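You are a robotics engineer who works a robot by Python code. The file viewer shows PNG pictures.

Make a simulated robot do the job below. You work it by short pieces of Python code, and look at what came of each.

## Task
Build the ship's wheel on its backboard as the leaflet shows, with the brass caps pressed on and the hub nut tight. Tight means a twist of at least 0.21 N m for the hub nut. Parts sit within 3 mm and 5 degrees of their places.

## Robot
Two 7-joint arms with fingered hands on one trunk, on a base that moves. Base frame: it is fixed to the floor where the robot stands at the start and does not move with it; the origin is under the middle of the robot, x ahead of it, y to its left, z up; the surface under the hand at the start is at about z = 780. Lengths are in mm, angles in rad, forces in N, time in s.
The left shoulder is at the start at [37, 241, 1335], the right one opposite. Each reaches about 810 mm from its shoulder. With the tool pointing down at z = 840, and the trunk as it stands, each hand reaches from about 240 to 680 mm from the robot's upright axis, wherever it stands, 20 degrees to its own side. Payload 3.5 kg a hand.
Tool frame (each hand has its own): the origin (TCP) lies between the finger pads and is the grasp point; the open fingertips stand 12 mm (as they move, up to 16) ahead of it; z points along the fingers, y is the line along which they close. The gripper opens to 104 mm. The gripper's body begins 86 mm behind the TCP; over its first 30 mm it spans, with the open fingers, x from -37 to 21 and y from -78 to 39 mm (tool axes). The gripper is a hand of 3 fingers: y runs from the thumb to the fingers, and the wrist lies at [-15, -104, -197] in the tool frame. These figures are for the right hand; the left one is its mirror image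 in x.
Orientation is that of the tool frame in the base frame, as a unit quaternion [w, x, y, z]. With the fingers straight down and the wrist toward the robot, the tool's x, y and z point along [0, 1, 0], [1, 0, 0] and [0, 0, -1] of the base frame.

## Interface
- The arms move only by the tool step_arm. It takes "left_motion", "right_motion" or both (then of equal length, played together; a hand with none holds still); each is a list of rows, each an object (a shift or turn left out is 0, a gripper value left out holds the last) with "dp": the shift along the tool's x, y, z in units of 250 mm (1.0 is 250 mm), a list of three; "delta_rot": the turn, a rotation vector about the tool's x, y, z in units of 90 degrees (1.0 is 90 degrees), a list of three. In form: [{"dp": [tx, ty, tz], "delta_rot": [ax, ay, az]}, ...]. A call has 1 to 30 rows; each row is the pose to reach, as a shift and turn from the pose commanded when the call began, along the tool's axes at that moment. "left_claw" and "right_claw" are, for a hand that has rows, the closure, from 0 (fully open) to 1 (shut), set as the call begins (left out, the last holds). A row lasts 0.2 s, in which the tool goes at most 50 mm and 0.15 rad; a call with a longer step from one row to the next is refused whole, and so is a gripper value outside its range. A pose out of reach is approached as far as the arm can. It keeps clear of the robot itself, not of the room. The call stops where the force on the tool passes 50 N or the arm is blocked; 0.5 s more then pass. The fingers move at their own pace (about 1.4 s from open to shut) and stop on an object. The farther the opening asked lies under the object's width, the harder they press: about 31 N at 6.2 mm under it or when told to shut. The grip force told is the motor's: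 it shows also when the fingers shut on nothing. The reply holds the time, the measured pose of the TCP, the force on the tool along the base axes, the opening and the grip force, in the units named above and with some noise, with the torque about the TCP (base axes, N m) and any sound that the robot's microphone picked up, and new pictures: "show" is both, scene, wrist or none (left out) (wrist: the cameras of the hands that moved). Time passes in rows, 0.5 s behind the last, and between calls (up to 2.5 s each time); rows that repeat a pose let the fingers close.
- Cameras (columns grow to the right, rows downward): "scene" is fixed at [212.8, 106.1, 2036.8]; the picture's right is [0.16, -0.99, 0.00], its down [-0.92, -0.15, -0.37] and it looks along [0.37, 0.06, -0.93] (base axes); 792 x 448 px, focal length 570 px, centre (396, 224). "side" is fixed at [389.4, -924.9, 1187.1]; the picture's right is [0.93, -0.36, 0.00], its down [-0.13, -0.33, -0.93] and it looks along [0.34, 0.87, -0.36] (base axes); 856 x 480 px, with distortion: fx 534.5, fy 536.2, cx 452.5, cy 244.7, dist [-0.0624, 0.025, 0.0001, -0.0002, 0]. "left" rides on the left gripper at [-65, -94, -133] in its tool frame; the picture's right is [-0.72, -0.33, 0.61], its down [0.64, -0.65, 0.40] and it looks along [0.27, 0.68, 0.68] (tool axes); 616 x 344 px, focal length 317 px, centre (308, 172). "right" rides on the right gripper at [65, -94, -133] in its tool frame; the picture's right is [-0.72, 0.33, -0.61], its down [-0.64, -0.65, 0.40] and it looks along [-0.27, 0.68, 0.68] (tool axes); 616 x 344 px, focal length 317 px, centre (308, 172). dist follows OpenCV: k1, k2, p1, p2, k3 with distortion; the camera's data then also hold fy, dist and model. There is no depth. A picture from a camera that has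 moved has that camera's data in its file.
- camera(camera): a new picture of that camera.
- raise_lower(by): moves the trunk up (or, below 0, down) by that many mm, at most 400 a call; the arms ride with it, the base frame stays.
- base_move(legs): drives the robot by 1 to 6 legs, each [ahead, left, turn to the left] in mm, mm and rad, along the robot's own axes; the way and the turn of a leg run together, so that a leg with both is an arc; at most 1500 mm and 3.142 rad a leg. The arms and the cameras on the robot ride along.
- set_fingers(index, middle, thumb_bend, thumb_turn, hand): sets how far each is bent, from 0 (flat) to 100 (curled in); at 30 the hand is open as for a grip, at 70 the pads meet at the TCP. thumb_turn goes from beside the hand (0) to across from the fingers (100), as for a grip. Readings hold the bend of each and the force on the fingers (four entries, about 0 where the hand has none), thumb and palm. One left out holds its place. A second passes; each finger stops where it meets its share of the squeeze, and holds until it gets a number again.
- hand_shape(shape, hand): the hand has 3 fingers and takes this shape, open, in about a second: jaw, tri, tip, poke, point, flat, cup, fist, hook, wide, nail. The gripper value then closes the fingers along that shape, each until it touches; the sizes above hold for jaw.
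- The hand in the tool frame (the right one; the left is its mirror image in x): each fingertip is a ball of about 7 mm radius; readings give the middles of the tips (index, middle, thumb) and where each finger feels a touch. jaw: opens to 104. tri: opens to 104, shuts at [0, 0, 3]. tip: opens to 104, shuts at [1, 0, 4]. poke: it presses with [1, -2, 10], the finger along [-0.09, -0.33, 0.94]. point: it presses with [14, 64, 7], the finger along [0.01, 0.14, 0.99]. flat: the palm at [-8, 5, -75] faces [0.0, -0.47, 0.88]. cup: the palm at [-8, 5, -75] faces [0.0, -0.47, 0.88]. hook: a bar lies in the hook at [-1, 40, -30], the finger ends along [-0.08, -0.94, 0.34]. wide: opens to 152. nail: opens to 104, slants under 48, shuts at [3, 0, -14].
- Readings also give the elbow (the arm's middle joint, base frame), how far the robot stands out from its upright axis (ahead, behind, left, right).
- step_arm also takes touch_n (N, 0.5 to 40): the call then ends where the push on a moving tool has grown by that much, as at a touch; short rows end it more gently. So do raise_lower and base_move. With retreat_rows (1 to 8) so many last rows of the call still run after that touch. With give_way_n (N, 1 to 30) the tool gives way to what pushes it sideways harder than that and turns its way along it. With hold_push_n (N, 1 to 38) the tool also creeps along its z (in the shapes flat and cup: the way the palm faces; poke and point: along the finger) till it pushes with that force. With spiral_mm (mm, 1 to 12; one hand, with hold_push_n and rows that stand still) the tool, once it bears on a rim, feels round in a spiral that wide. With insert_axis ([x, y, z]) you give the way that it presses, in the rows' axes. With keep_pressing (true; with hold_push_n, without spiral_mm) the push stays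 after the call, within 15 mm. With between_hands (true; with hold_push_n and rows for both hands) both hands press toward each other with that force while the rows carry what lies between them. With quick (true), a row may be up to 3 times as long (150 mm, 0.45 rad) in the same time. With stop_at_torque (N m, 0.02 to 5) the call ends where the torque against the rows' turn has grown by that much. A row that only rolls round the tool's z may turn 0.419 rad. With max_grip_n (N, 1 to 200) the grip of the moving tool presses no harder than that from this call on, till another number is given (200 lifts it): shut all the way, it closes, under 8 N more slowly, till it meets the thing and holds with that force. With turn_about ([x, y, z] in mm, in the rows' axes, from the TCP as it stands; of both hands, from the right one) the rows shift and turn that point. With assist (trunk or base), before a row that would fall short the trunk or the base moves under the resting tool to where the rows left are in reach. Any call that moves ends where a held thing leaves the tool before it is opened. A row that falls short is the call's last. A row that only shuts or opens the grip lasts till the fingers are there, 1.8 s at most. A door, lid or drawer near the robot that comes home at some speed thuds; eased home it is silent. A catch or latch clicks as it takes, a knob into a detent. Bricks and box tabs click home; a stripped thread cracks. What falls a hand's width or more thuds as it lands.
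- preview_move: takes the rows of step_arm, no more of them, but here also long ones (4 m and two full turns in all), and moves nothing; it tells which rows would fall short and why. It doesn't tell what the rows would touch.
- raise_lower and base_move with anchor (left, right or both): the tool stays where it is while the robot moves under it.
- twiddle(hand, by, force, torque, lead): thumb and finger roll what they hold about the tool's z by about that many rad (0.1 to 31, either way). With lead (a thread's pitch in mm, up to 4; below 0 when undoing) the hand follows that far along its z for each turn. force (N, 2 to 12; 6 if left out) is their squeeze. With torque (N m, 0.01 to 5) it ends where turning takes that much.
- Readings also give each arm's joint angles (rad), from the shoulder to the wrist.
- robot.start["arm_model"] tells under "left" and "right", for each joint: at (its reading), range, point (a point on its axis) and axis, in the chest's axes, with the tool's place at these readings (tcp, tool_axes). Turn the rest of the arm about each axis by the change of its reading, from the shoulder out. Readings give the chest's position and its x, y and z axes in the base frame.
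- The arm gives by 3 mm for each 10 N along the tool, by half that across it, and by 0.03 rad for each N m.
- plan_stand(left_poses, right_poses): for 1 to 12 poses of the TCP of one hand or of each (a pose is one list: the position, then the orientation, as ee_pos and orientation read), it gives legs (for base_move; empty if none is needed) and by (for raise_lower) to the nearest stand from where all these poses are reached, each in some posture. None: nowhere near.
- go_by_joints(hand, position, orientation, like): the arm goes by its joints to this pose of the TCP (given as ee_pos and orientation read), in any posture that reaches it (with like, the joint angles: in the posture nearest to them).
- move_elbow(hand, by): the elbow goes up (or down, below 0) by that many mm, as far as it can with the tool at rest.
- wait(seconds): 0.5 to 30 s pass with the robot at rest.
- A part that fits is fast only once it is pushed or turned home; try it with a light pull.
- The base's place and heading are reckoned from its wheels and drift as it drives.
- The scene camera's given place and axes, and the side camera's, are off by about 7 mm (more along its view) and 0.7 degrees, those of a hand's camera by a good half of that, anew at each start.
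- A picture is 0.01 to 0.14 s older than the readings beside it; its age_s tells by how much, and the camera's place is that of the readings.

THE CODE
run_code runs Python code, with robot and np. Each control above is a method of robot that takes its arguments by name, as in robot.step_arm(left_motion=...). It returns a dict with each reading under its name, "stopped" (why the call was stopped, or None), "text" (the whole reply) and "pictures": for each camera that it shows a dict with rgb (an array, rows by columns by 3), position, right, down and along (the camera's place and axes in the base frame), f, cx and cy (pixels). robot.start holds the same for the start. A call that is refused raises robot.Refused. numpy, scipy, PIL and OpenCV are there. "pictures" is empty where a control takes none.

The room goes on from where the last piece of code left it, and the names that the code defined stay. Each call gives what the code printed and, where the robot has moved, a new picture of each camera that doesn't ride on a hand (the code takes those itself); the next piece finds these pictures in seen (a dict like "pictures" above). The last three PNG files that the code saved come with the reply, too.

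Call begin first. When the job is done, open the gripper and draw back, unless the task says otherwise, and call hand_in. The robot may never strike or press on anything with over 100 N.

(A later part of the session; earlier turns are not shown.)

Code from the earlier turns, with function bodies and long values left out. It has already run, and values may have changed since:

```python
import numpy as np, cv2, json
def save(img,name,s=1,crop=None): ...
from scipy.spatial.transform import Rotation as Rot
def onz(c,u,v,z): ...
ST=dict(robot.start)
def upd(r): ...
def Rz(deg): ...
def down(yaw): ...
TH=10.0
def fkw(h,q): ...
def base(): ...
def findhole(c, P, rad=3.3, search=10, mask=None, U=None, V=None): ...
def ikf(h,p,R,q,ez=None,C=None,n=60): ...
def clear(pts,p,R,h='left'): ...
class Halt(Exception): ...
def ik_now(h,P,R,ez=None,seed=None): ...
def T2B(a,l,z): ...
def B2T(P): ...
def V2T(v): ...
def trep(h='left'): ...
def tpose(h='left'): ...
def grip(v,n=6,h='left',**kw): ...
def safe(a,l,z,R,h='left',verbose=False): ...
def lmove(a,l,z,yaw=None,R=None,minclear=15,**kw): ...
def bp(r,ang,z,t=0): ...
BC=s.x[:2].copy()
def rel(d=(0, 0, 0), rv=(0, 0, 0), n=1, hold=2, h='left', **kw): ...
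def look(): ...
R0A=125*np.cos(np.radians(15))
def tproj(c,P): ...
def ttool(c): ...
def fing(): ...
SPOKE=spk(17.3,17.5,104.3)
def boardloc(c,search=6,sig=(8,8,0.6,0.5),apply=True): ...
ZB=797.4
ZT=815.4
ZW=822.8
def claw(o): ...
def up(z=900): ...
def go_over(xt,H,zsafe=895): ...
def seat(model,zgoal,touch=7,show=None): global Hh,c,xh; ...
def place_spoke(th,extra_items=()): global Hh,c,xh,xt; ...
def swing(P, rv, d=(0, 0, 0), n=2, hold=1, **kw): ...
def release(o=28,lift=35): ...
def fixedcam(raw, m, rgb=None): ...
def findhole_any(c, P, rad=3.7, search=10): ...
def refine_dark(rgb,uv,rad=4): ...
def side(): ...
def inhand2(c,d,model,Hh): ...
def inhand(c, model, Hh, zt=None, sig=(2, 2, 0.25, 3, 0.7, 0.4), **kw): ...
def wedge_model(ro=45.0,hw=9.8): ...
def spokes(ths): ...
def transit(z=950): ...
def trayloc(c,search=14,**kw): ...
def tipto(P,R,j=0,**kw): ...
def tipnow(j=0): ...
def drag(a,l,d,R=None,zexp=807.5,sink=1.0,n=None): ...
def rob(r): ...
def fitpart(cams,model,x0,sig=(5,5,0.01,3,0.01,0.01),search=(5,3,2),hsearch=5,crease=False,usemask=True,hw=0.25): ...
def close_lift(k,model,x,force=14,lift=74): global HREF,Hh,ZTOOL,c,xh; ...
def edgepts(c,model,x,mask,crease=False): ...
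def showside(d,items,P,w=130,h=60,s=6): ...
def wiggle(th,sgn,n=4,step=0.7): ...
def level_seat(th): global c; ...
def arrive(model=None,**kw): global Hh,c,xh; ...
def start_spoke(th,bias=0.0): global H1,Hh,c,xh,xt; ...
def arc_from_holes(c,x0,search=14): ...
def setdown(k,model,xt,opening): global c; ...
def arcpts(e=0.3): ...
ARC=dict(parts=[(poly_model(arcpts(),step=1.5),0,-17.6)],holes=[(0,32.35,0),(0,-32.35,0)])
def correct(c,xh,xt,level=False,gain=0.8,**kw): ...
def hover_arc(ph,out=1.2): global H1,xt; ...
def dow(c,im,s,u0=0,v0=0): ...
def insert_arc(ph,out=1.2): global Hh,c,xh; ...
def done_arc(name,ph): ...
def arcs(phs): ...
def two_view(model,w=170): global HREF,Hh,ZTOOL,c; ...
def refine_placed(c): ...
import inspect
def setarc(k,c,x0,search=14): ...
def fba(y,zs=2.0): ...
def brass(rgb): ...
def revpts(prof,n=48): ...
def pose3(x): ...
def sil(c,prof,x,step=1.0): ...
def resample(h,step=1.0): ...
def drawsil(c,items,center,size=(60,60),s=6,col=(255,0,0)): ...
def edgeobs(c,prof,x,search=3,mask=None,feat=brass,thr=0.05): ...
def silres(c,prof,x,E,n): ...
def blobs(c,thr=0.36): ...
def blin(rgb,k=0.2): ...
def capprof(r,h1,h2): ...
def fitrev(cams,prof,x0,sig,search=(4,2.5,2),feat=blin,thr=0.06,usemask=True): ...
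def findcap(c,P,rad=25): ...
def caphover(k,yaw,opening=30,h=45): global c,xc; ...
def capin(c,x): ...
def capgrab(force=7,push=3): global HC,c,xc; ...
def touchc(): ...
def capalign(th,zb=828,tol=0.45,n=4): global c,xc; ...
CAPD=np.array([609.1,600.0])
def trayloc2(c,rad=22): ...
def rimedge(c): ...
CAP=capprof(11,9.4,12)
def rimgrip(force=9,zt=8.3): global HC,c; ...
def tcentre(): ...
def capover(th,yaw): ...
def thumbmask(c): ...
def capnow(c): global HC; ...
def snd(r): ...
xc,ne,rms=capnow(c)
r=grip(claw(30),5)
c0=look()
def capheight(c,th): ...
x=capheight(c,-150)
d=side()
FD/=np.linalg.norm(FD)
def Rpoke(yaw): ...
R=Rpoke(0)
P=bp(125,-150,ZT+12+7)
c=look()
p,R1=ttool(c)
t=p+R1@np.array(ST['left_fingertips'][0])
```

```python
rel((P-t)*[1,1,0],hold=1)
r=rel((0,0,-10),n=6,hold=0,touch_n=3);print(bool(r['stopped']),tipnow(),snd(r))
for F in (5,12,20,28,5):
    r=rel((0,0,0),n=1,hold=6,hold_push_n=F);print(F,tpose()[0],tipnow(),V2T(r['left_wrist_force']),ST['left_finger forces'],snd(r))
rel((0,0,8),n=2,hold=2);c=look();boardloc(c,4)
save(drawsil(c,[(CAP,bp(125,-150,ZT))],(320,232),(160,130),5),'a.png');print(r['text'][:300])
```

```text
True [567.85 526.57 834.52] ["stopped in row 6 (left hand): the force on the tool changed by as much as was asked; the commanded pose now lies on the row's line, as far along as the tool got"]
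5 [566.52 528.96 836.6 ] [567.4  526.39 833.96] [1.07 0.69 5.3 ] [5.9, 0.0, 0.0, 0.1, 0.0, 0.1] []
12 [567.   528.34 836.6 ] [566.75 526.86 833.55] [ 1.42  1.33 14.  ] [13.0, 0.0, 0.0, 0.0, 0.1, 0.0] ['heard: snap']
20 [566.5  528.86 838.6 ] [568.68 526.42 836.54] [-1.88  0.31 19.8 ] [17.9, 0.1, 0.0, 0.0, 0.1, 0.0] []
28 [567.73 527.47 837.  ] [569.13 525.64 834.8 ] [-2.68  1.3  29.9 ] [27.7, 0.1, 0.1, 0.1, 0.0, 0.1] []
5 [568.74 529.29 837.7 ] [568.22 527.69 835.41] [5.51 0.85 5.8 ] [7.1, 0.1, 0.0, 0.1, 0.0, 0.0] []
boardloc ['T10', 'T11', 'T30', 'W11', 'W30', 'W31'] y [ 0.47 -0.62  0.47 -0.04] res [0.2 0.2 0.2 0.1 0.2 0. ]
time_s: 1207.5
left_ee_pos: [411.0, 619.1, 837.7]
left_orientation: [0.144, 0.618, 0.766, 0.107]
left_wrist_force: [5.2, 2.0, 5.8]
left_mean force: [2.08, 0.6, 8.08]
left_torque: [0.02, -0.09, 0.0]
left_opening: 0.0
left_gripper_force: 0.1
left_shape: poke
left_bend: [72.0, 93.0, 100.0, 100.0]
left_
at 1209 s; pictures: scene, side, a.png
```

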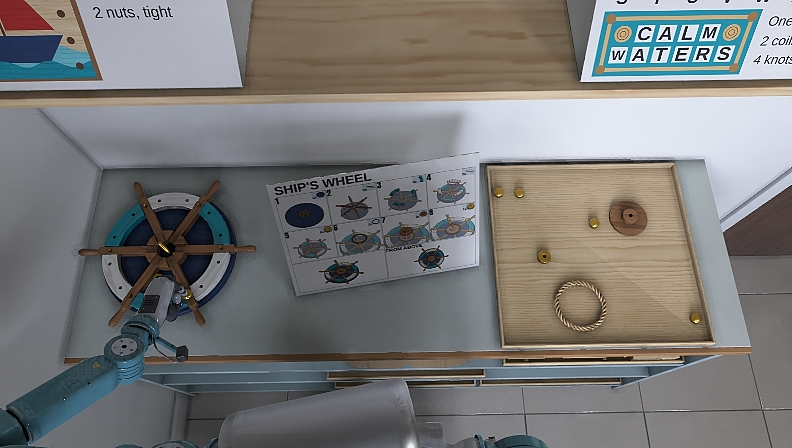

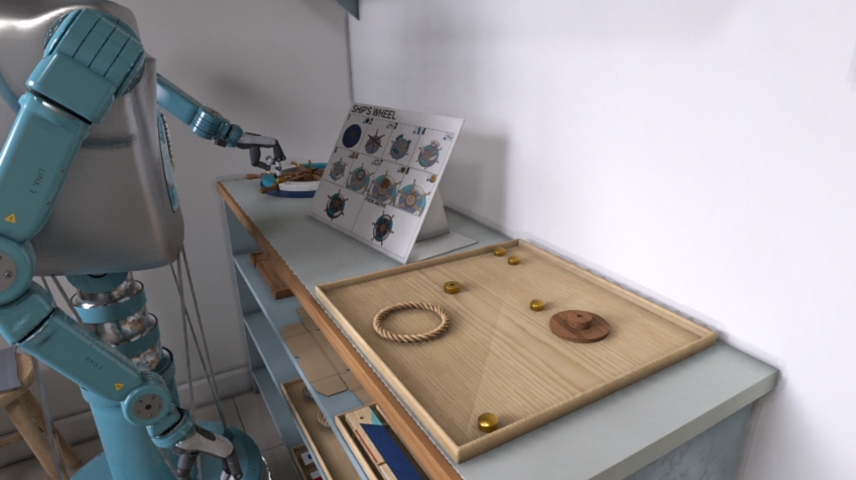

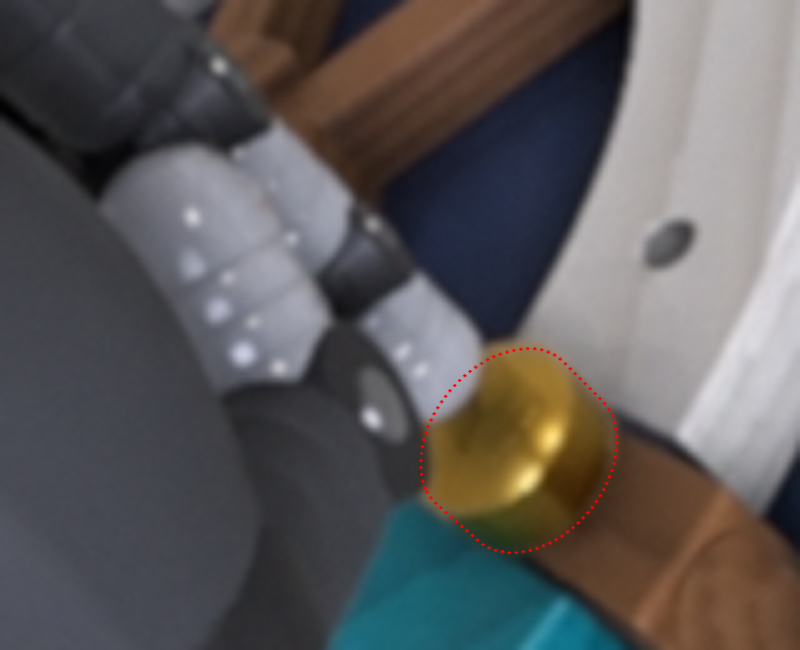

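```python
trep();fing();print(ST['left_touch'])
r=rel((0,0,10),n=2,hold=2);trep();fing();r=rel((0,0,20),n=2,hold=2);trep()
lmove(540,560,880,0,hold=2);c=look();boardloc(c,4);x=capheight(c,-150)
save(drawsil(c,[(CAP,bp(125,-150,ZT))],tproj(c,bp(125,-150,ZT))[0],(120,100),6),'a.png')
```

```text
p [565.07 528.09 843.3 ] yaw 0.9 z [ 0.33 -0.09 -0.94] F [-0.46 -0.72 -0.4 ] T [0.01 0.01 0.  ] open 0.0 grip 0.1 elb [ 216.  684. 1164.]
tips [[-2.5, -0.4, 3.3], [8.5, -3.8, -46.9], [-6.0, -3.5, -41.0]] ff [0.0, 0.0, 0.0, 0.1, 0.0, 0.1] open 0.0 grip 0.1
[[-2.2, 0.7, 10.0], None, None]
p [566.27 529.36 852.9 ] yaw 1.0 z [ 0.33 -0.09 -0.94] F [0.65 0.17 0.9 ] T [ 0.    0.   -0.01] open 0.0 grip 0.0 elb [ 214.  686. 1166.]
tips [[-2.8, 0.3, 2.9], [8.5, -3.8, -46.9], [-6.0, -3.5, -41.0]] ff [0.0, 0.0, 0.1, 0.0, 0.0, 0.0] open 0.0 grip 0.0
p [564.86 527.62 872.9 ] yaw 0.9 z [ 0.33 -0.09 -0.94] F [0.12 0.08 0.  ] T [ 0.01 -0.   -0.01] open 0.0 grip 0.0 elb [ 206.  688. 1172.]
boardloc ['T10', 'T11', 'T30', 'W30', 'W31', 'W20', 'W21'] y [ 1.02 -1.08  0.43 -0.13] res [0.  0.  0.  0.1 0.1 0.  0.1]
cap -150 offset [ 2.19  0.92 -2.83] [-0.32  0.31] 94 0.34
at 1212 s; pictures: scene, side, a.png
```

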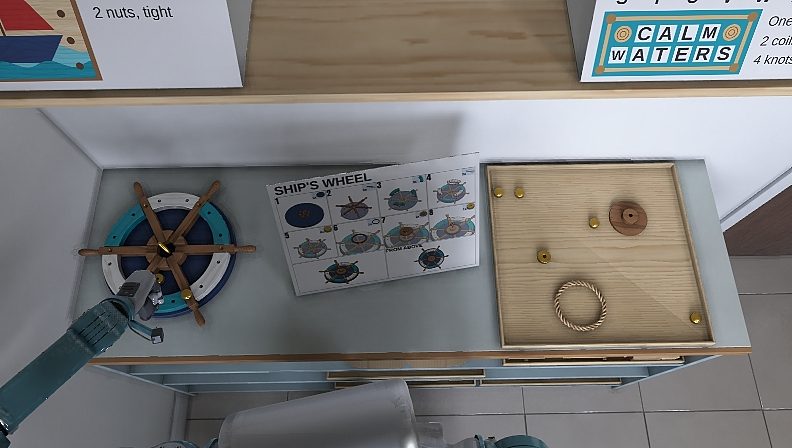

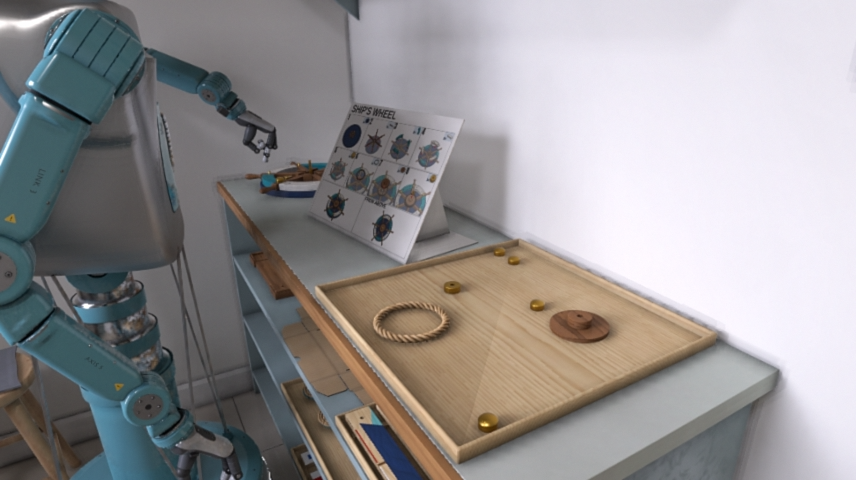

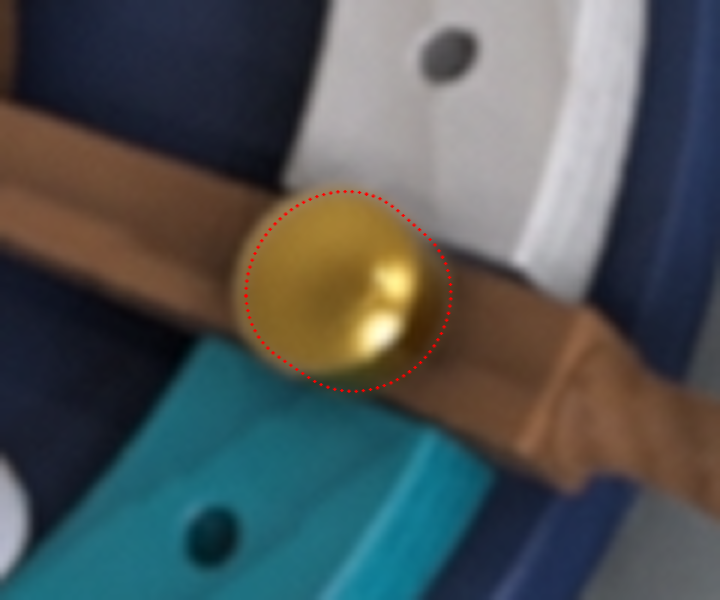

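```python
print(SPOKE['parts'][0][0][0].min(0),SPOKE['parts'][0][0][0].max(0));Pa=ARC['parts'][0][0][0];rin=np.hypot(Pa[:,0]+R0A,Pa[:,1]).min();print(rin)
SW=np.abs(SPOKE['parts'][0][0][0][:,1]).max()
def obst(Q):
    # distance of points Q (board centred) to spokes, rim and wedges
    r=np.hypot(Q[:,0],Q[:,1]);z=Q[:,2];D=[]
    def box(dh,zt): 
        dz=z-zt;return np.where((dh<0)&(dz<0),np.maximum(dh,dz),np.hypot(np.maximum(dh,0),np.maximum(dz,0)))
    for th in (150,210):
        n=np.array([-np.sin(np.radians(th)),np.cos(np.radians(th))]);D.append(box(np.abs(Q[:,:2]@n)-SW,ZT))
    D.append(box(rin-r,ZT));D.append(box(r-45,ZW));return np.min(D,0)
def balls(shape,o):
    B=[];y=o/2+7.5
    for x in ((-6,11) if shape=='jaw' else (0.3,)):
        a=np.array([x,y,4]);b=a+[0,13.5,-14];c_=a+[0,22,-41]
        B+=[np.r_[a+(b-a)*s,7.5] for s in np.linspace(0,1,6)]+[np.r_[b+(c_-b)*s,7.7] for s in np.linspace(0,1,5)]
    a=np.array([0,-y,3]);b=a+[0,-6.5,-17];B+=[np.r_[a+(b-a)*s,8.4] for s in np.linspace(0,1,6)]
    return np.array(B)
res=[]
for shape in ('tip','jaw'):
  B=balls(shape,27)
  for lean in (0,-10,10):
    best=(-99,)
    for yaw in range(-150,151,10):
        R=down(yaw)@Rot.from_euler('x',lean,degrees=True).as_matrix();W=(B[:,:3]-[0 if shape=='tip' else 2,0,3.5])@R.T
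        for r in range(70,97,2):
            for an in range(168,193,2):
                C=np.array([r*np.cos(np.radians(an)),r*np.sin(np.radians(an)),ZB+9.2])
                if obst(C[None])[0]<12: continue
                m=(obst(W+C)-B[:,3]).min()
                if m>best[0]: best=(round(m,1),yaw,r,an)
                if lean==0 and shape=='tip': res.append((round(m,1),yaw,r,an))
    print(shape,lean,best)
for yaw in range(-150,151,10): print(max(x for x in res if x[1]==yaw),end=' ')
```

```text
[-104.3    -8.65] [23.73  8.65]
108.2948011408663
tip 0 (np.float64(3.7), 90, 92, 182)
tip -10 (np.float64(4.2), 90, 92, 178)
tip 10 (np.float64(2.2), 90, 92, 184)
jaw 0 (np.float64(0.9), 80, 92, 184)
jaw -10 (np.float64(1.9), 60, 80, 184)
jaw 10 (np.float64(-0.0), 60, 86, 190)
(np.float64(-2.1), -150, 74, 180) (np.float64(-1.0), -140, 74, 182) (np.float64(0.9), -130, 72, 186) (np.float64(0.8), -120, 78, 184) (np.float64(1.1), -110, 82, 182) (np.float64(2.1), -100, 88, 180) (np.float64(3.4), -90, 92, 178) (np.float64(1.6), -80, 88, 176) (np.float64(0.6), -70, 86, 174) (np.float64(0.8), -60, 82, 172) (np.float64(1.2), -50, 78, 170) (np.float64(-0.9), -40, 78, 174) (np.float64(-2.4), -30, 80, 178) (np.float64(-3.2), -20, 80, 182) (np.float64(-5.0), -10, 80, 186) (np.float64(-5.8), 0, 82, 192) (np.float64(-4.8), 10, 80, 174) (np.float64(-3.2), 20, 80, 178) (np.float64(-2.3), 30, 78, 182) (np.float64(-0.4), 40, 78, 188) (np.float64(1.1), 50, 78, 190) (np.float64(0.8), 60, 82, 188) (np.float64(0.6), 70, 86, 186) (np.float64(1.8), 80, 88, 184) (np.float64(3.7), 90, 92, 182) (np.float64(1.7), 100, 88, 180) (np.float64(1.5), 110, 82, 178) (np.float64(0.7), 120, 76, 176) (np.float64(0.9), 130, 72, 174) (np.float64(-1.0), 140, 74, 178) (np.float64(-2.2), 150, 74, 180)
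at 1212 s; pictures: none, as the robot has not moved
```

```python
CAPU=[(r,12-z) for r,z in CAP]
def findup(c,P,z=ZB,rad=25):
    b=[B2T(onz(c,u,v,z+9))[:2] for u,v,A in blobs(c) if A>250];q=min(b,key=lambda q:np.linalg.norm(q-P[:2]))
    if np.linalg.norm(q-P[:2])>rad: raise Halt('not seen')
    h=findhole(c,T2B(q[0],q[1],z+12),3.0,5);return B2T(h['P']),h
lmove(590,650,880,0,hold=2);c=look();boardloc(c,4);Q,h=findup(c,CAPD);print(Q,h['r'],h['score']);im0=drawsil(c,[(CAPU,Q-[0,0,12])],tproj(c,Q)[0],(80,80),6)
R=Rpoke(0);tipto(Q+[0,0,40],R);tipto(Q+[0,0,14],R,hold=2);c=look();boardloc(c,4);p,R1=ttool(c);t=p+R1@np.array(ST['left_fingertips'][0]);print(t-Q)
rel((Q-t)*[1,1,0],hold=1);r=rel((0,0,-10),n=8,hold=0,touch_n=1.8);print(bool(r['stopped']),tipnow(),ST['left_finger forces'],ST['left_touch'])
c=look();save(np.hstack([im0,drawsil(c,[(CAPU,Q-[0,0,12])],(325,235),(80,80),6)]),'a.png')
```

```text
boardloc ['T10', 'T30', 'T31', 'T21', 'W10', 'W30', 'W31', 'W20', 'W21'] y [-1.07  1.58 -0.04  0.01] res [0.  0.2 0.1 0.3 0.6 0.1 0.2 0.1 0.1]
[607.67 599.38 809.4 ] 2.8859277 0.6997075080871582
boardloc ['T10', 'T11', 'T30', 'W30', 'W31', 'W20', 'W21'] y [ 0.44 -0.85 -0.43  0.11] res [0.2 0.  0.1 0.1 0.2 0.2 0.2]
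[-0.13  0.1  13.69]
True [609.29 601.38 819.03] [0.9, 0.0, 0.0, 0.0, 0.1, 0.1] [[-1.6, 1.3, 10.0], None, None]
at 1218 s; pictures: scene, side, a.png
```

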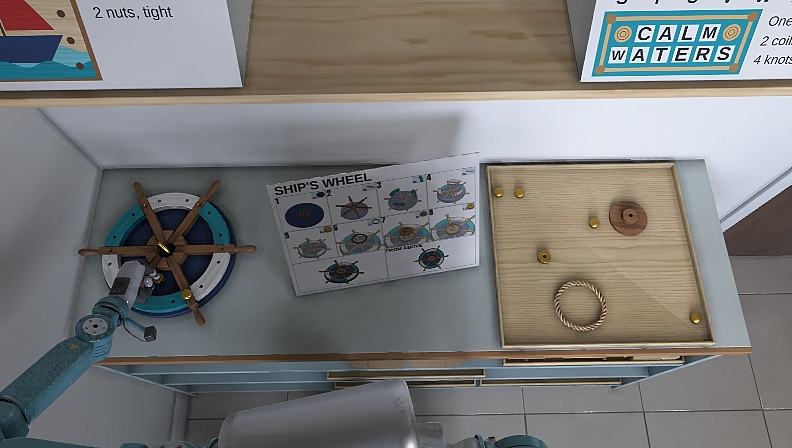

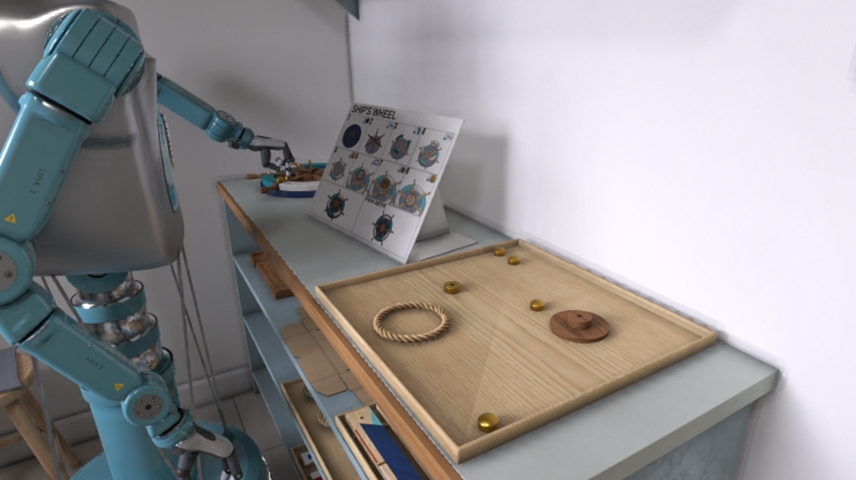

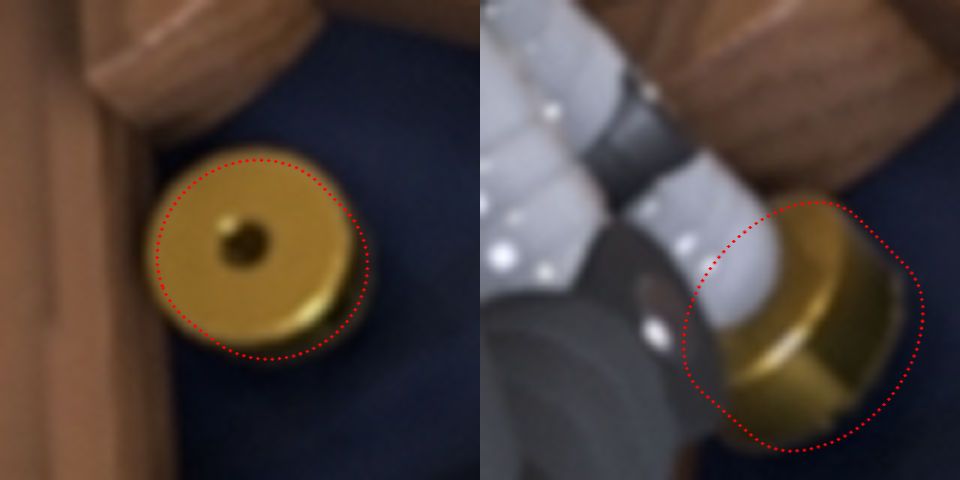

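```python
tgt=bp(92,178,0);dv=(tgt-[608.3,599.8,0])*[1,1,0]
r=rel((0,0,0),n=1,hold=2,hold_push_n=2.5);r=rel(dv,n=10,hold=1,hold_push_n=2.5);print(tipnow(),V2T(r['left_wrist_force']),snd(r))
rel((0,0,10),n=3,hold=0);rel((0,0,45),n=2,hold=0);lmove(570,650,870,0,hold=2);c=look();boardloc(c,4)
Q,h=findup(c,tgt);print(Q,tgt,h['r'],h['score']);c1=c
lmove(600,590,880,-70,hold=2);c=look();boardloc(c,4);Q2,h=findup(c,tgt);print(Q2,h['r'],h['score'])
save(np.hstack([drawsil(k,[(CAPU,q-[0,0,12])],tproj(k,q)[0],(100,100),6) for k,q in ((c1,Q),(c,Q2))]),'a.png')
```

```text
[580.15 591.48 814.84] [0.43 0.11 0.2 ] []
boardloc ['T30', 'T31', 'T21', 'W30', 'W31', 'W20', 'W21'] y [ 0.93  0.81 -1.14 -0.03] res [0.2 0.1 0.1 0.1 0.2 0.1 0.2]
[603.74 600.95 809.4 ] [582.14 590.98   0.  ] 2.832624 0.8186640739440918
boardloc ['T30', 'T31', 'W30', 'W31'] y [-0.29  0.48  0.04 -0.03] res [0.1 0.  0.1 0.1]
[603.25 600.28 809.4 ] 2.8488834 0.7357053756713867
at 1227 s; pictures: scene, side, a.png
```

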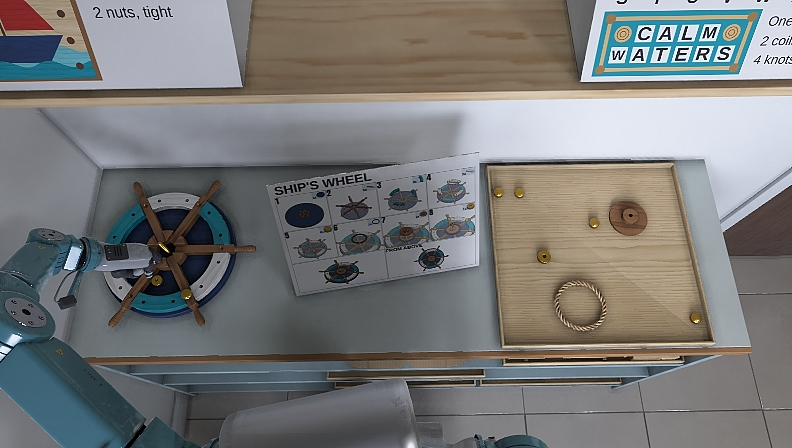

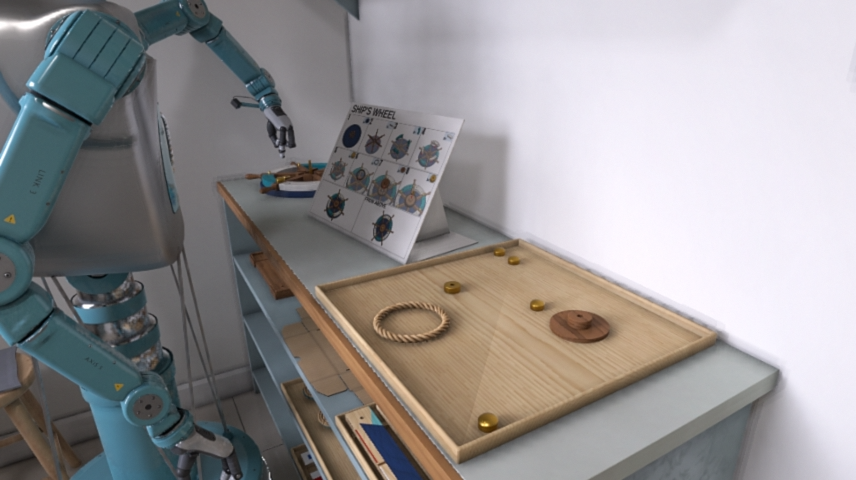

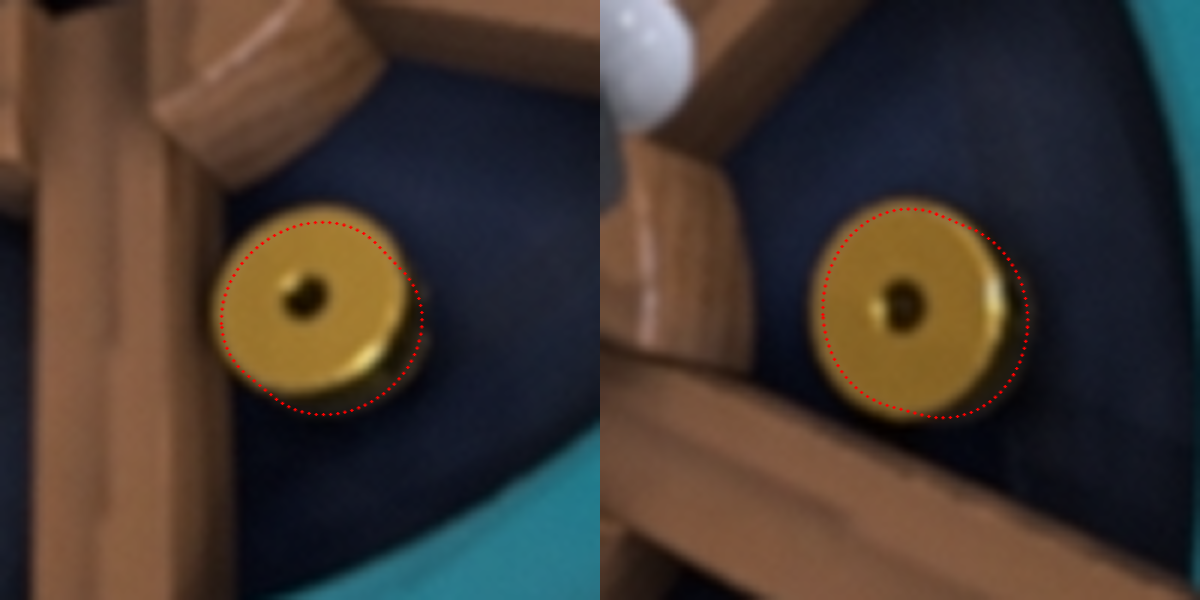

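```python
print(ST['left_joint angles'])
CAP=capprof(11.3,10,12.8);HCAP=13;RC=12
def findup(c,P,z=ZB,rad=25):
    b=[B2T(onz(c,u,v,z+9))[:2] for u,v,A in blobs(c) if A>250];q=min(b,key=lambda q:np.linalg.norm(q-P[:2]))
    if np.linalg.norm(q-P[:2])>rad: raise Halt('not seen')
    h=findhole(c,T2B(q[0],q[1],z+HCAP),3.0,5);return B2T(h['P']),h
def pushcap(S,E,yaw=0,zb=ZB+HCAP+0.5):
    R=Rpoke(yaw);S=np.r_[S,zb];tipto(S+[0,0,45],R);tipto(S+[0,0,18],R,hold=2);c=look();boardloc(c,4);p,R1=ttool(c);t=p+R1@np.array(ST['left_fingertips'][0])
    rel((S-t)*[1,1,0],hold=1);r=rel((0,0,zb-t[2]),n=8,hold=0,touch_n=2.5);print('down',bool(r['stopped']),tipnow(),ST['left_finger forces'][0])
    dv=np.r_[E-S[:2],0];r=rel(dv,n=8,hold=0,touch_n=5);print('push',bool(r['stopped']),tipnow(),V2T(r['left_wrist_force']))
    rel(-dv/np.linalg.norm(dv)*1.5+[0,0,12],n=3,hold=0);rel((0,0,35),n=2,hold=0)
lmove(570,640,870,0,hold=2);print(ST['left_joint angles'],B2T(np.array(ST['left_elbow'])));c=look();boardloc(c,4);Q,h=findup(c,Q2);print(Q)
pushcap(Q[:2]+[18.8,-2.5],Q[:2]+[8.8,-0.5])
lmove(570,640,870,0,hold=2);c=look();boardloc(c,4);Q,h=findup(c,Q);print(Q,h['score'])
save(drawsil(c,[],tproj(c,Q)[0],(150,130),5),'a.png')
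```

```text
[-0.846, 2.349, -0.098, 1.286, 0.353, 0.969, 0.969]
[-0.319, 2.065, -0.349, 1.843, 0.764, -0.084, 1.283] [ 283.33  654.67 1282.9 ]
boardloc ['T10', 'T30', 'T31', 'T21', 'W30', 'W31', 'W20', 'W21'] y [ 0.37 -0.38  0.06 -0.05] res [0.1 0.2 0.1 0.1 0.2 0.2 0.2 0.2]
[603.04 600.86 810.4 ]
boardloc ['T10', 'T11', 'T30', 'W11', 'W30', 'W31', 'W20', 'W21'] y [-1.16 -0.4   0.14  0.05] res [0.2 0.1 0.2 0.1 0.2 0.3 0.2 0.2]
down False [621.86 597.64 810.27] 0.0
push False [612.44 600.9  809.97] [-0.01 -0.51  0.5 ]
boardloc ['T10', 'T30', 'T31', 'T21', 'W30', 'W31', 'W20', 'W21'] y [ 0.3  -0.12  0.17 -0.07] res [0.2 0.2 0.1 0.4 0.1 0.2 0.2 0.3]
[595.08 602.1  810.4 ] 0.7321481704711914
at 1239 s; pictures: scene, side, a.png
```

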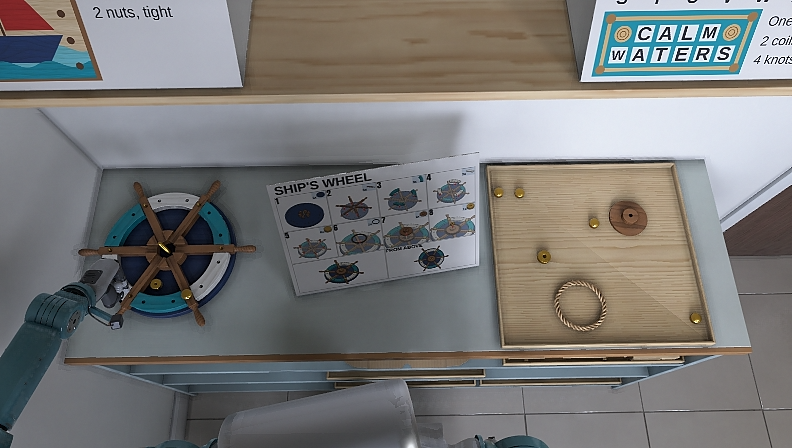

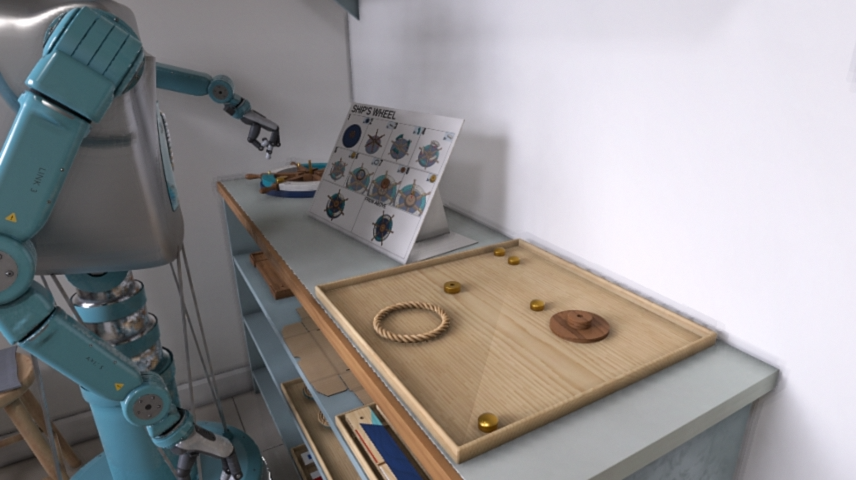

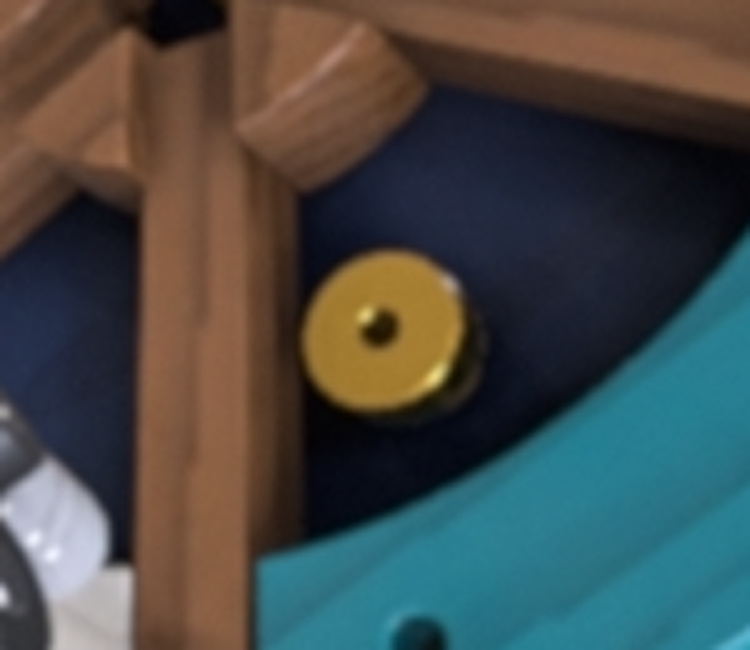

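```python
u=np.array([-0.866,0.5]);n_=np.array([-0.5,-0.866])
s0=(Q[:2]-BC)@u;S=BC+u*(s0-18)+n_*(SW+8.3);E=BC+u*(s0+10)+n_*(SW+8.6);print(S,E,np.linalg.norm(S-Q[:2]))
pushcap(S,E)
lmove(570,640,870,0,hold=2);c=look();boardloc(c,4);Q,h=findup(c,Q);q=Q[:2]-BC;print(Q,np.hypot(*q),np.degrees(np.arctan2(q[1],q[0])))
save(drawsil(c,[],tproj(c,Q)[0],(150,130),5),'a.png')
```

```text
[615.73 601.86] [591.33 615.6 ] 20.64944184843566
boardloc ['T10', 'T11', 'T30', 'W11', 'W30', 'W31', 'W21'] y [-0.    0.27 -0.04  0.09] res [0.2 0.1 0.8 0.2 0.3 0.1 0.1]
down False [616.24 601.23 811.36] 0.0
push False [593.77 615.16 808.64] [ 0.48  0.31 -0.1 ]
boardloc ['T10', 'T30', 'T31', 'T21', 'W30', 'W31', 'W20', 'W21'] y [-0.   -0.48  0.29 -0.07] res [0.1 1.6 0.6 0.2 0.1 0.1 0.2 0.2]
[580.   604.73 810.4 ] 95.60203386163042 169.76422123979043
at 1249 s; pictures: scene, side, a.png
```

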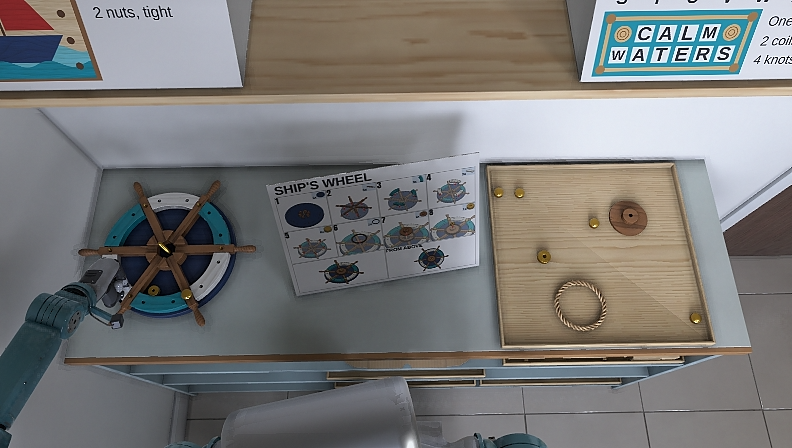

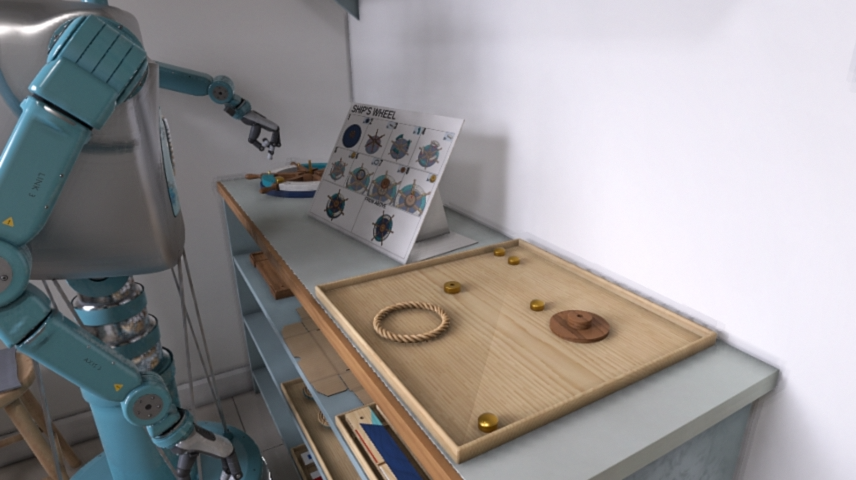

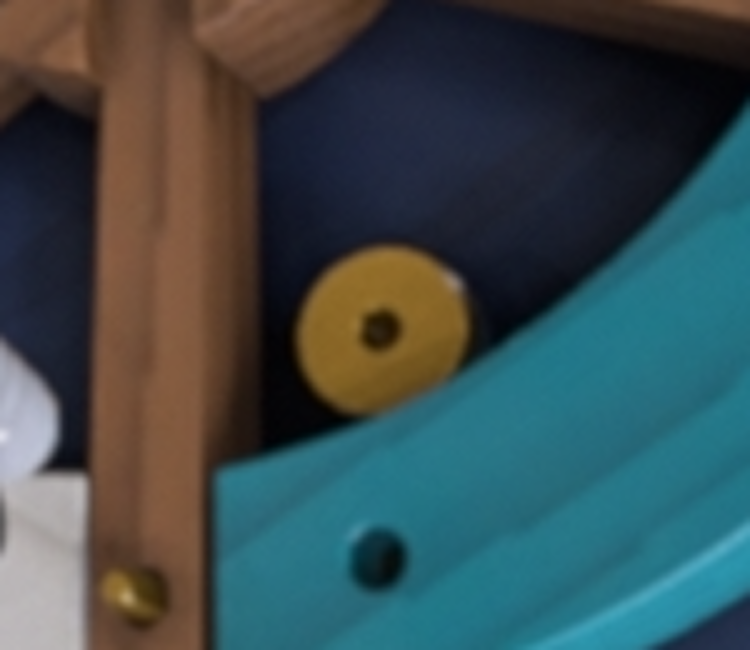

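```python
S=BC+u*99.0+n_*(SW+7.8);print(S,np.linalg.norm(S-Q[:2]))
E=S+np.array([2.8,-13.5])
pushcap(S,E,zb=813.3)
lmove(570,640,870,0,hold=2);c=look();boardloc(c,4);Q,h=findup(c,Q);q=Q[:2]-BC;print(Q,np.hypot(*q),np.degrees(np.arctan2(q[1],q[0])))
save(drawsil(c,[],tproj(c,Q)[0],(150,130),5),'a.png')
```

```text
[580.12 623.  ] 18.266290267714197
boardloc ['T10', 'T11', 'T30', 'T31', 'W30', 'W31', 'W21'] y [-0.68  0.67 -0.79 -0.11] res [0.1 0.1 2.  1.5 0.1 0.1 0. ]
down False [580.68 623.73 814.53] 0.1
push False [581.45 608.64 813.23] [ 0.29 -0.57 -0.2 ]
boardloc ['T10', 'T30', 'T31', 'T21', 'W30', 'W31', 'W20', 'W21'] y [ 0.5   0.54 -0.25  0.11] res [0.1 1.3 0.2 0.4 0.2 0.2 0.1 0.2]
[581.88 593.36 810.4 ] 92.3702774173983 176.51687220457856
at 1258 s; pictures: scene, side, a.png
```

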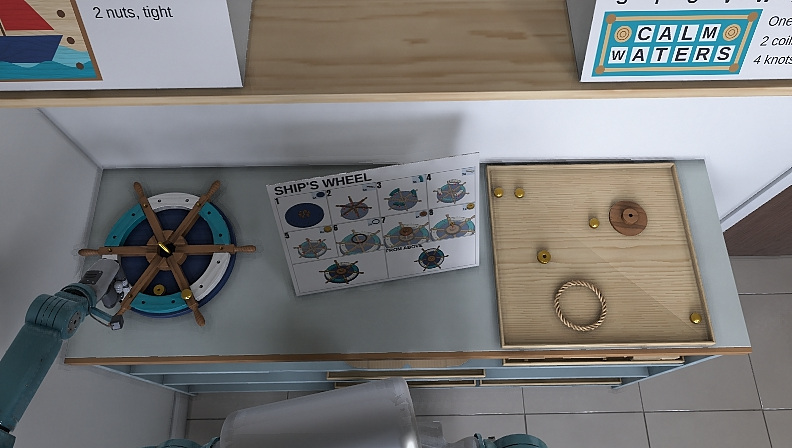

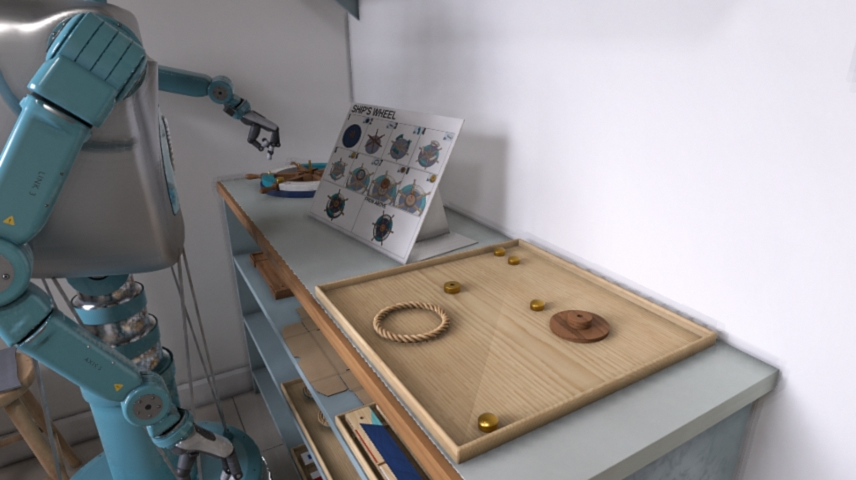

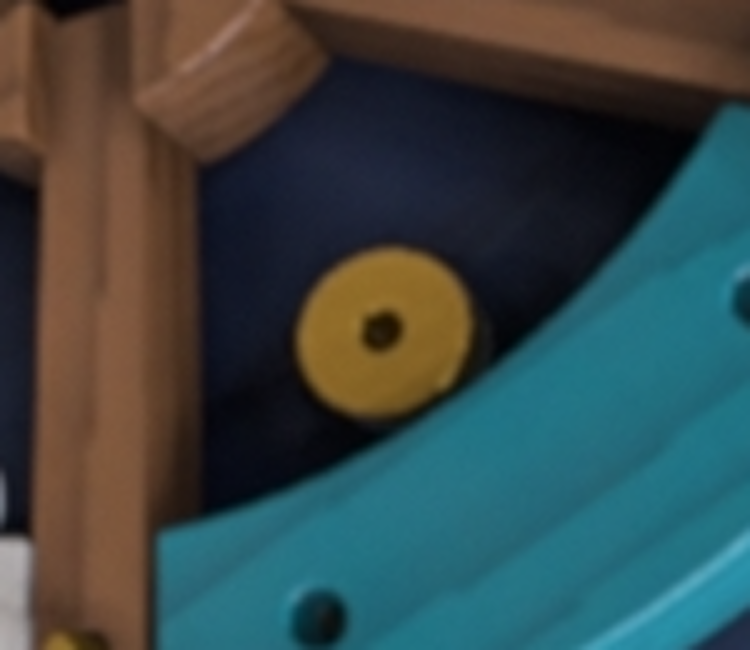

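```python
B=balls('tip',31);C=np.r_[Q[:2]-BC,ZB+9.2]
for lean in (0,-6,-12):
    print(lean,[(yaw,round((obst((B[:,:3]-[0,-0.5,3.5])@(down(yaw)@Rot.from_euler('x',lean,degrees=True).as_matrix()).T+C)-B[:,3]).min(),1)) for yaw in (-100,-95,-90,-85,-80)])
print(safe(Q[0],Q[1],810,down(-90)))
def Rt(yaw,t): return down(yaw)@Rot.from_euler('y',t,degrees=True).as_matrix()
for spot in ((505,380),(500,300)):
  for yaw in (0,-30,-60):
    print(spot,yaw,[(t,)+tuple(safe(spot[0],spot[1],795,Rt(yaw,t))[:3]) for t in (-60,-45,-30,0,30,45,60)])
print(Rt(0,45)[:,2],Rt(0,45)@[-65,-94,-133])
```

```text
0 [(-100, np.float64(-0.8)), (-95, np.float64(0.5)), (-90, np.float64(1.5)), (-85, np.float64(0.4)), (-80, np.float64(-1.6))]
-6 [(-100, np.float64(-2.6)), (-95, np.float64(-1.7)), (-90, np.float64(-0.6)), (-85, np.float64(-0.6)), (-80, np.float64(-2.7))]
-12 [(-100, np.float64(-5.0)), (-95, np.float64(-4.1)), (-90, np.float64(-3.0)), (-85, np.float64(-1.8)), (-80, np.float64(-4.0))]
(False, 'lwall', 38, array([-1.13,  2.15,  0.55,  1.05,  2.84, -1.15, -2.17]))
(505, 380) 0 [(-60, True, 'table', 1), (-45, True, 'table', 26), (-30, False, 'table', 45), (0, False, 'table', 63), (30, False, 'table', 50), (45, False, 'table', 19), (60, False, 'table', -8)]
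(505, 380) -30 [(-60, False, 'table', 1), (-45, False, 'table', 26), (-30, False, 'table', 45), (0, True, 'table', 63), (30, False, 'table', 50), (45, False, 'table', 33), (60, False, 'table', 10)]
(505, 380) -60 [(-60, False, 'table', 1), (-45, False, 'table', 26), (-30, False, 'table', 45), (0, True, 'table', 63), (30, False, 'table', 50), (45, True, 'table', 33), (60, True, 'table', 15)]
(500, 300) 0 [(-60, False, 'table', 1), (-45, False, 'table', 26), (-30, False, 'table', 45), (0, False, 'leaf', 54), (30, False, 'table', 50), (45, False, 'table', 21), (60, False, 'table', -3)]
(500, 300) -30 [(-60, False, 'table', 1), (-45, False, 'table', 26), (-30, False, 'leaf', 41), (0, False, 'leaf', 59), (30, False, 'table', 50), (45, False, 'table', 33), (60, False, 'table', 10)]
(500, 300) -60 [(-60, False, 'table', 1), (-45, False, 'leaf', 23), (-30, False, 'leaf', 39), (0, False, 'table', 63), (30, False, 'table', 50), (45, False, 'table', 34), (60, False, 'table', 17)]
[ 0.    0.71 -0.71] [ -94.   -140.01   48.08]
at 1258 s; pictures: none, as the robot has not moved
```

```python
print(ST['left_joint angles'],B2T(np.array(ST['left_elbow'])),base(),ST['chest position'])
print([j['range'] for j in robot.start['arm_model']['left']['joints']] if 'joints' in robot.start['arm_model']['left'] else robot.start['arm_model']['left'])
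```

```text
[-0.805, 1.435, 0.682, 1.859, 1.213, -0.696, 0.326] [ 194.32  683.57 1139.7 ] [125.13 144.16  -0.33] [111.2, 157.9, 1173.9]
{'at': [0.25028, 0.15045, -0.33458, 2.45917, -0.01414, -1.99334, 0.35971], 'range': [[-1.15192, 2.96706], [-0.40143, 2.56563], [-2.56563, 2.56563], [0.03491, 2.51327], [-2.86234, 2.86234], [-2.00713, 2.00713], [-3.00197, 3.00197]], 'point': [[20.0, 173.5, 0.0], [20.0, 240.5, 0.0], [42.2, 254.1, -86.7], [120.5, 276.4, -283.6], [180.8, 243.3, -220.1], [255.5, 182.5, -57.1], [290.6, 182.5, -99.4]], 'axis': [[0.0, -1.0, 0.0], [0.9689, 0.0, 0.2476], [-0.2448, -0.1499, 0.9579], [-0.2831, -0.9339, -0.2185], [-0.3948, 0.3211, -0.8608], [-0.2707, -0.936, -0.2249], [-0.6388, -0.0001, 0.7694]], 'slides': [False, False, False, False, False, False, False], 'tcp': [369.1, 167.4, -249.2], 'tool_axes': [[-0.0001, 1.0, 0.0001], [0.9989, 0.0001, 0.0472], [0.0472, 0.0001, -0.9989]]}
at 1258 s; pictures: none, as the robot has not moved
```

```python
lmove(640,560,930,0);print(ST['left_joint angles'],B2T(np.array(ST['left_elbow'])))
r=upd(robot.move_elbow(hand='left',by=-90));print(r['stopped'],ST['left_joint angles'],B2T(np.array(ST['left_elbow'])));trep()
```

```text
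[-0.771, 1.806, 0.677, 1.883, 1.197, -0.735, 0.721] [ 283.97  673.3  1206.2 ]
None [-0.913, 1.768, 0.869, 1.887, 1.19, -0.794, 0.686] [ 281.1   670.44 1191.4 ]
p [639.61 557.68 929.5 ] yaw 0.0 z [ 0. -0. -1.] F [0.04 0.2  0.  ] T [ 0.    0.   -0.02] open 0.0 grip 0.0 elb [ 281.  670. 1191.]
at 1261 s; pictures: scene, side
```

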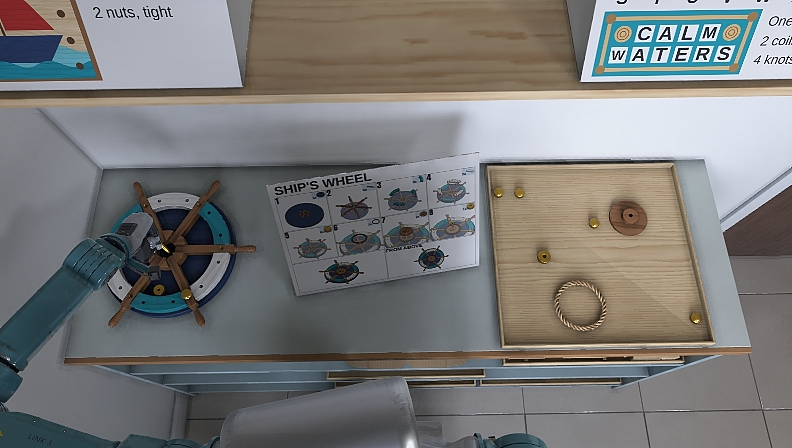

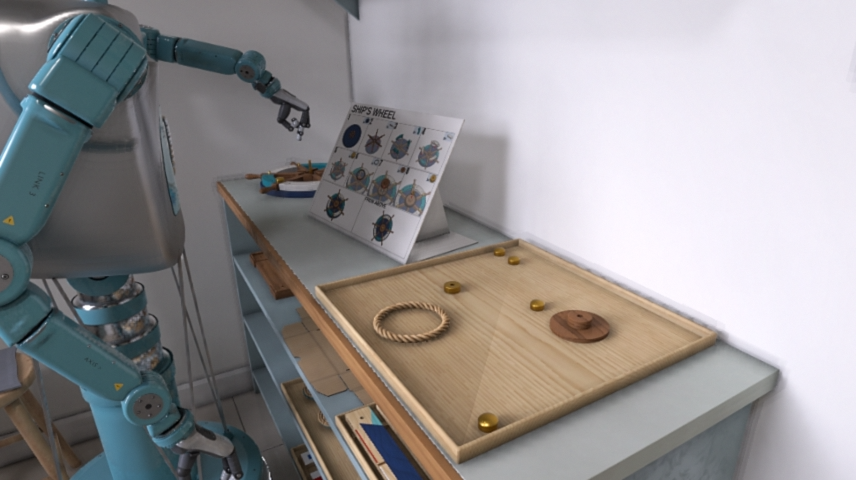

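```python
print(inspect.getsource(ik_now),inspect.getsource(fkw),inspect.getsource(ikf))
q0=np.array(ST['left_joint angles']);cc=np.array(ST['chest position']);CC=np.array(ST['chest axes']).T
tg=np.array([640,560,940.]);Rg=down(0)
q1,ok=ikf('left',CC.T@(T2B(*tg)-cc),CC.T@Rz(TH)@Rg,[1.2,1.1,-1.35,1.85,0.7,-1.05,1.1]);print(q1,ok)
for s in np.linspace(0,1,9):
    q=q0+(q1-q0)*s;p,R,pts=fkw('left',q)[:3];pts=np.array([B2T(x) for x in pts]);p=B2T(p);cl=clear(pts,p,Rz(-TH)@R)
    print(round(s,2),p.round(),pts[3].round(),{k:round(v) for k,v in cl.items()})
```

```text
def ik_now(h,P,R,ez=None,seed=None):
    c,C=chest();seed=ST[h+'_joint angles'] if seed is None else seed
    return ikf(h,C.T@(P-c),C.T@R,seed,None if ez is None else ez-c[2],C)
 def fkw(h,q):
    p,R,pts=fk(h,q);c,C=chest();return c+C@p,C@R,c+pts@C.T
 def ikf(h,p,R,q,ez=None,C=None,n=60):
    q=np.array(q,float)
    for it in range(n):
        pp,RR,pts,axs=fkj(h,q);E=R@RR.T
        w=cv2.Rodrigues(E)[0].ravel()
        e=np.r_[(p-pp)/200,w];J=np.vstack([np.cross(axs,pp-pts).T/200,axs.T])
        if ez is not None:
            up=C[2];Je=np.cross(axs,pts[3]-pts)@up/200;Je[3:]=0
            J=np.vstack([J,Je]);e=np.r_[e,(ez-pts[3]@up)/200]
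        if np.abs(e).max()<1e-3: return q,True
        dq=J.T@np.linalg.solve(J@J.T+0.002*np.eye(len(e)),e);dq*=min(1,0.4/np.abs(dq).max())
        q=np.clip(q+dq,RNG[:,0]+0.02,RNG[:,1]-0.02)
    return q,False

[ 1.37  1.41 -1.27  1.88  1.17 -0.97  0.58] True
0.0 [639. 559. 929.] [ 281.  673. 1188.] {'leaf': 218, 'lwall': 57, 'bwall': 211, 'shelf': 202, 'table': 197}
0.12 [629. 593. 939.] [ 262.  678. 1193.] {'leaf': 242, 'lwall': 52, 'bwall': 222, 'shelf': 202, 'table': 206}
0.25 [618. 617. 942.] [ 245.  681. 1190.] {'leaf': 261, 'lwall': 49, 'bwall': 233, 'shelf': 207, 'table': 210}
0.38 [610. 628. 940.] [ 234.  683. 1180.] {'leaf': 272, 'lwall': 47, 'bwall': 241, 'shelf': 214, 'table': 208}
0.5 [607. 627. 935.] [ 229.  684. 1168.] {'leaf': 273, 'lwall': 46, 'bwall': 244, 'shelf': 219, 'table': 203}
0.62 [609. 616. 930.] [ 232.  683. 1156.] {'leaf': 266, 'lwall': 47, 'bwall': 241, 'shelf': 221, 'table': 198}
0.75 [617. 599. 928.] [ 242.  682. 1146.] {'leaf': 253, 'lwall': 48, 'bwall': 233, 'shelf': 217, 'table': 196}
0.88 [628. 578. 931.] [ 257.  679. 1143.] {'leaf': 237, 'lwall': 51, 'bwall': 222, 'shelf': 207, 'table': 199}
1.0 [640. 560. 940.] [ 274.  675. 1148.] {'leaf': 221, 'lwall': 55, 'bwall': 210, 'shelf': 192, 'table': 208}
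at 1261 s; pictures: none, as the robot has not moved
```

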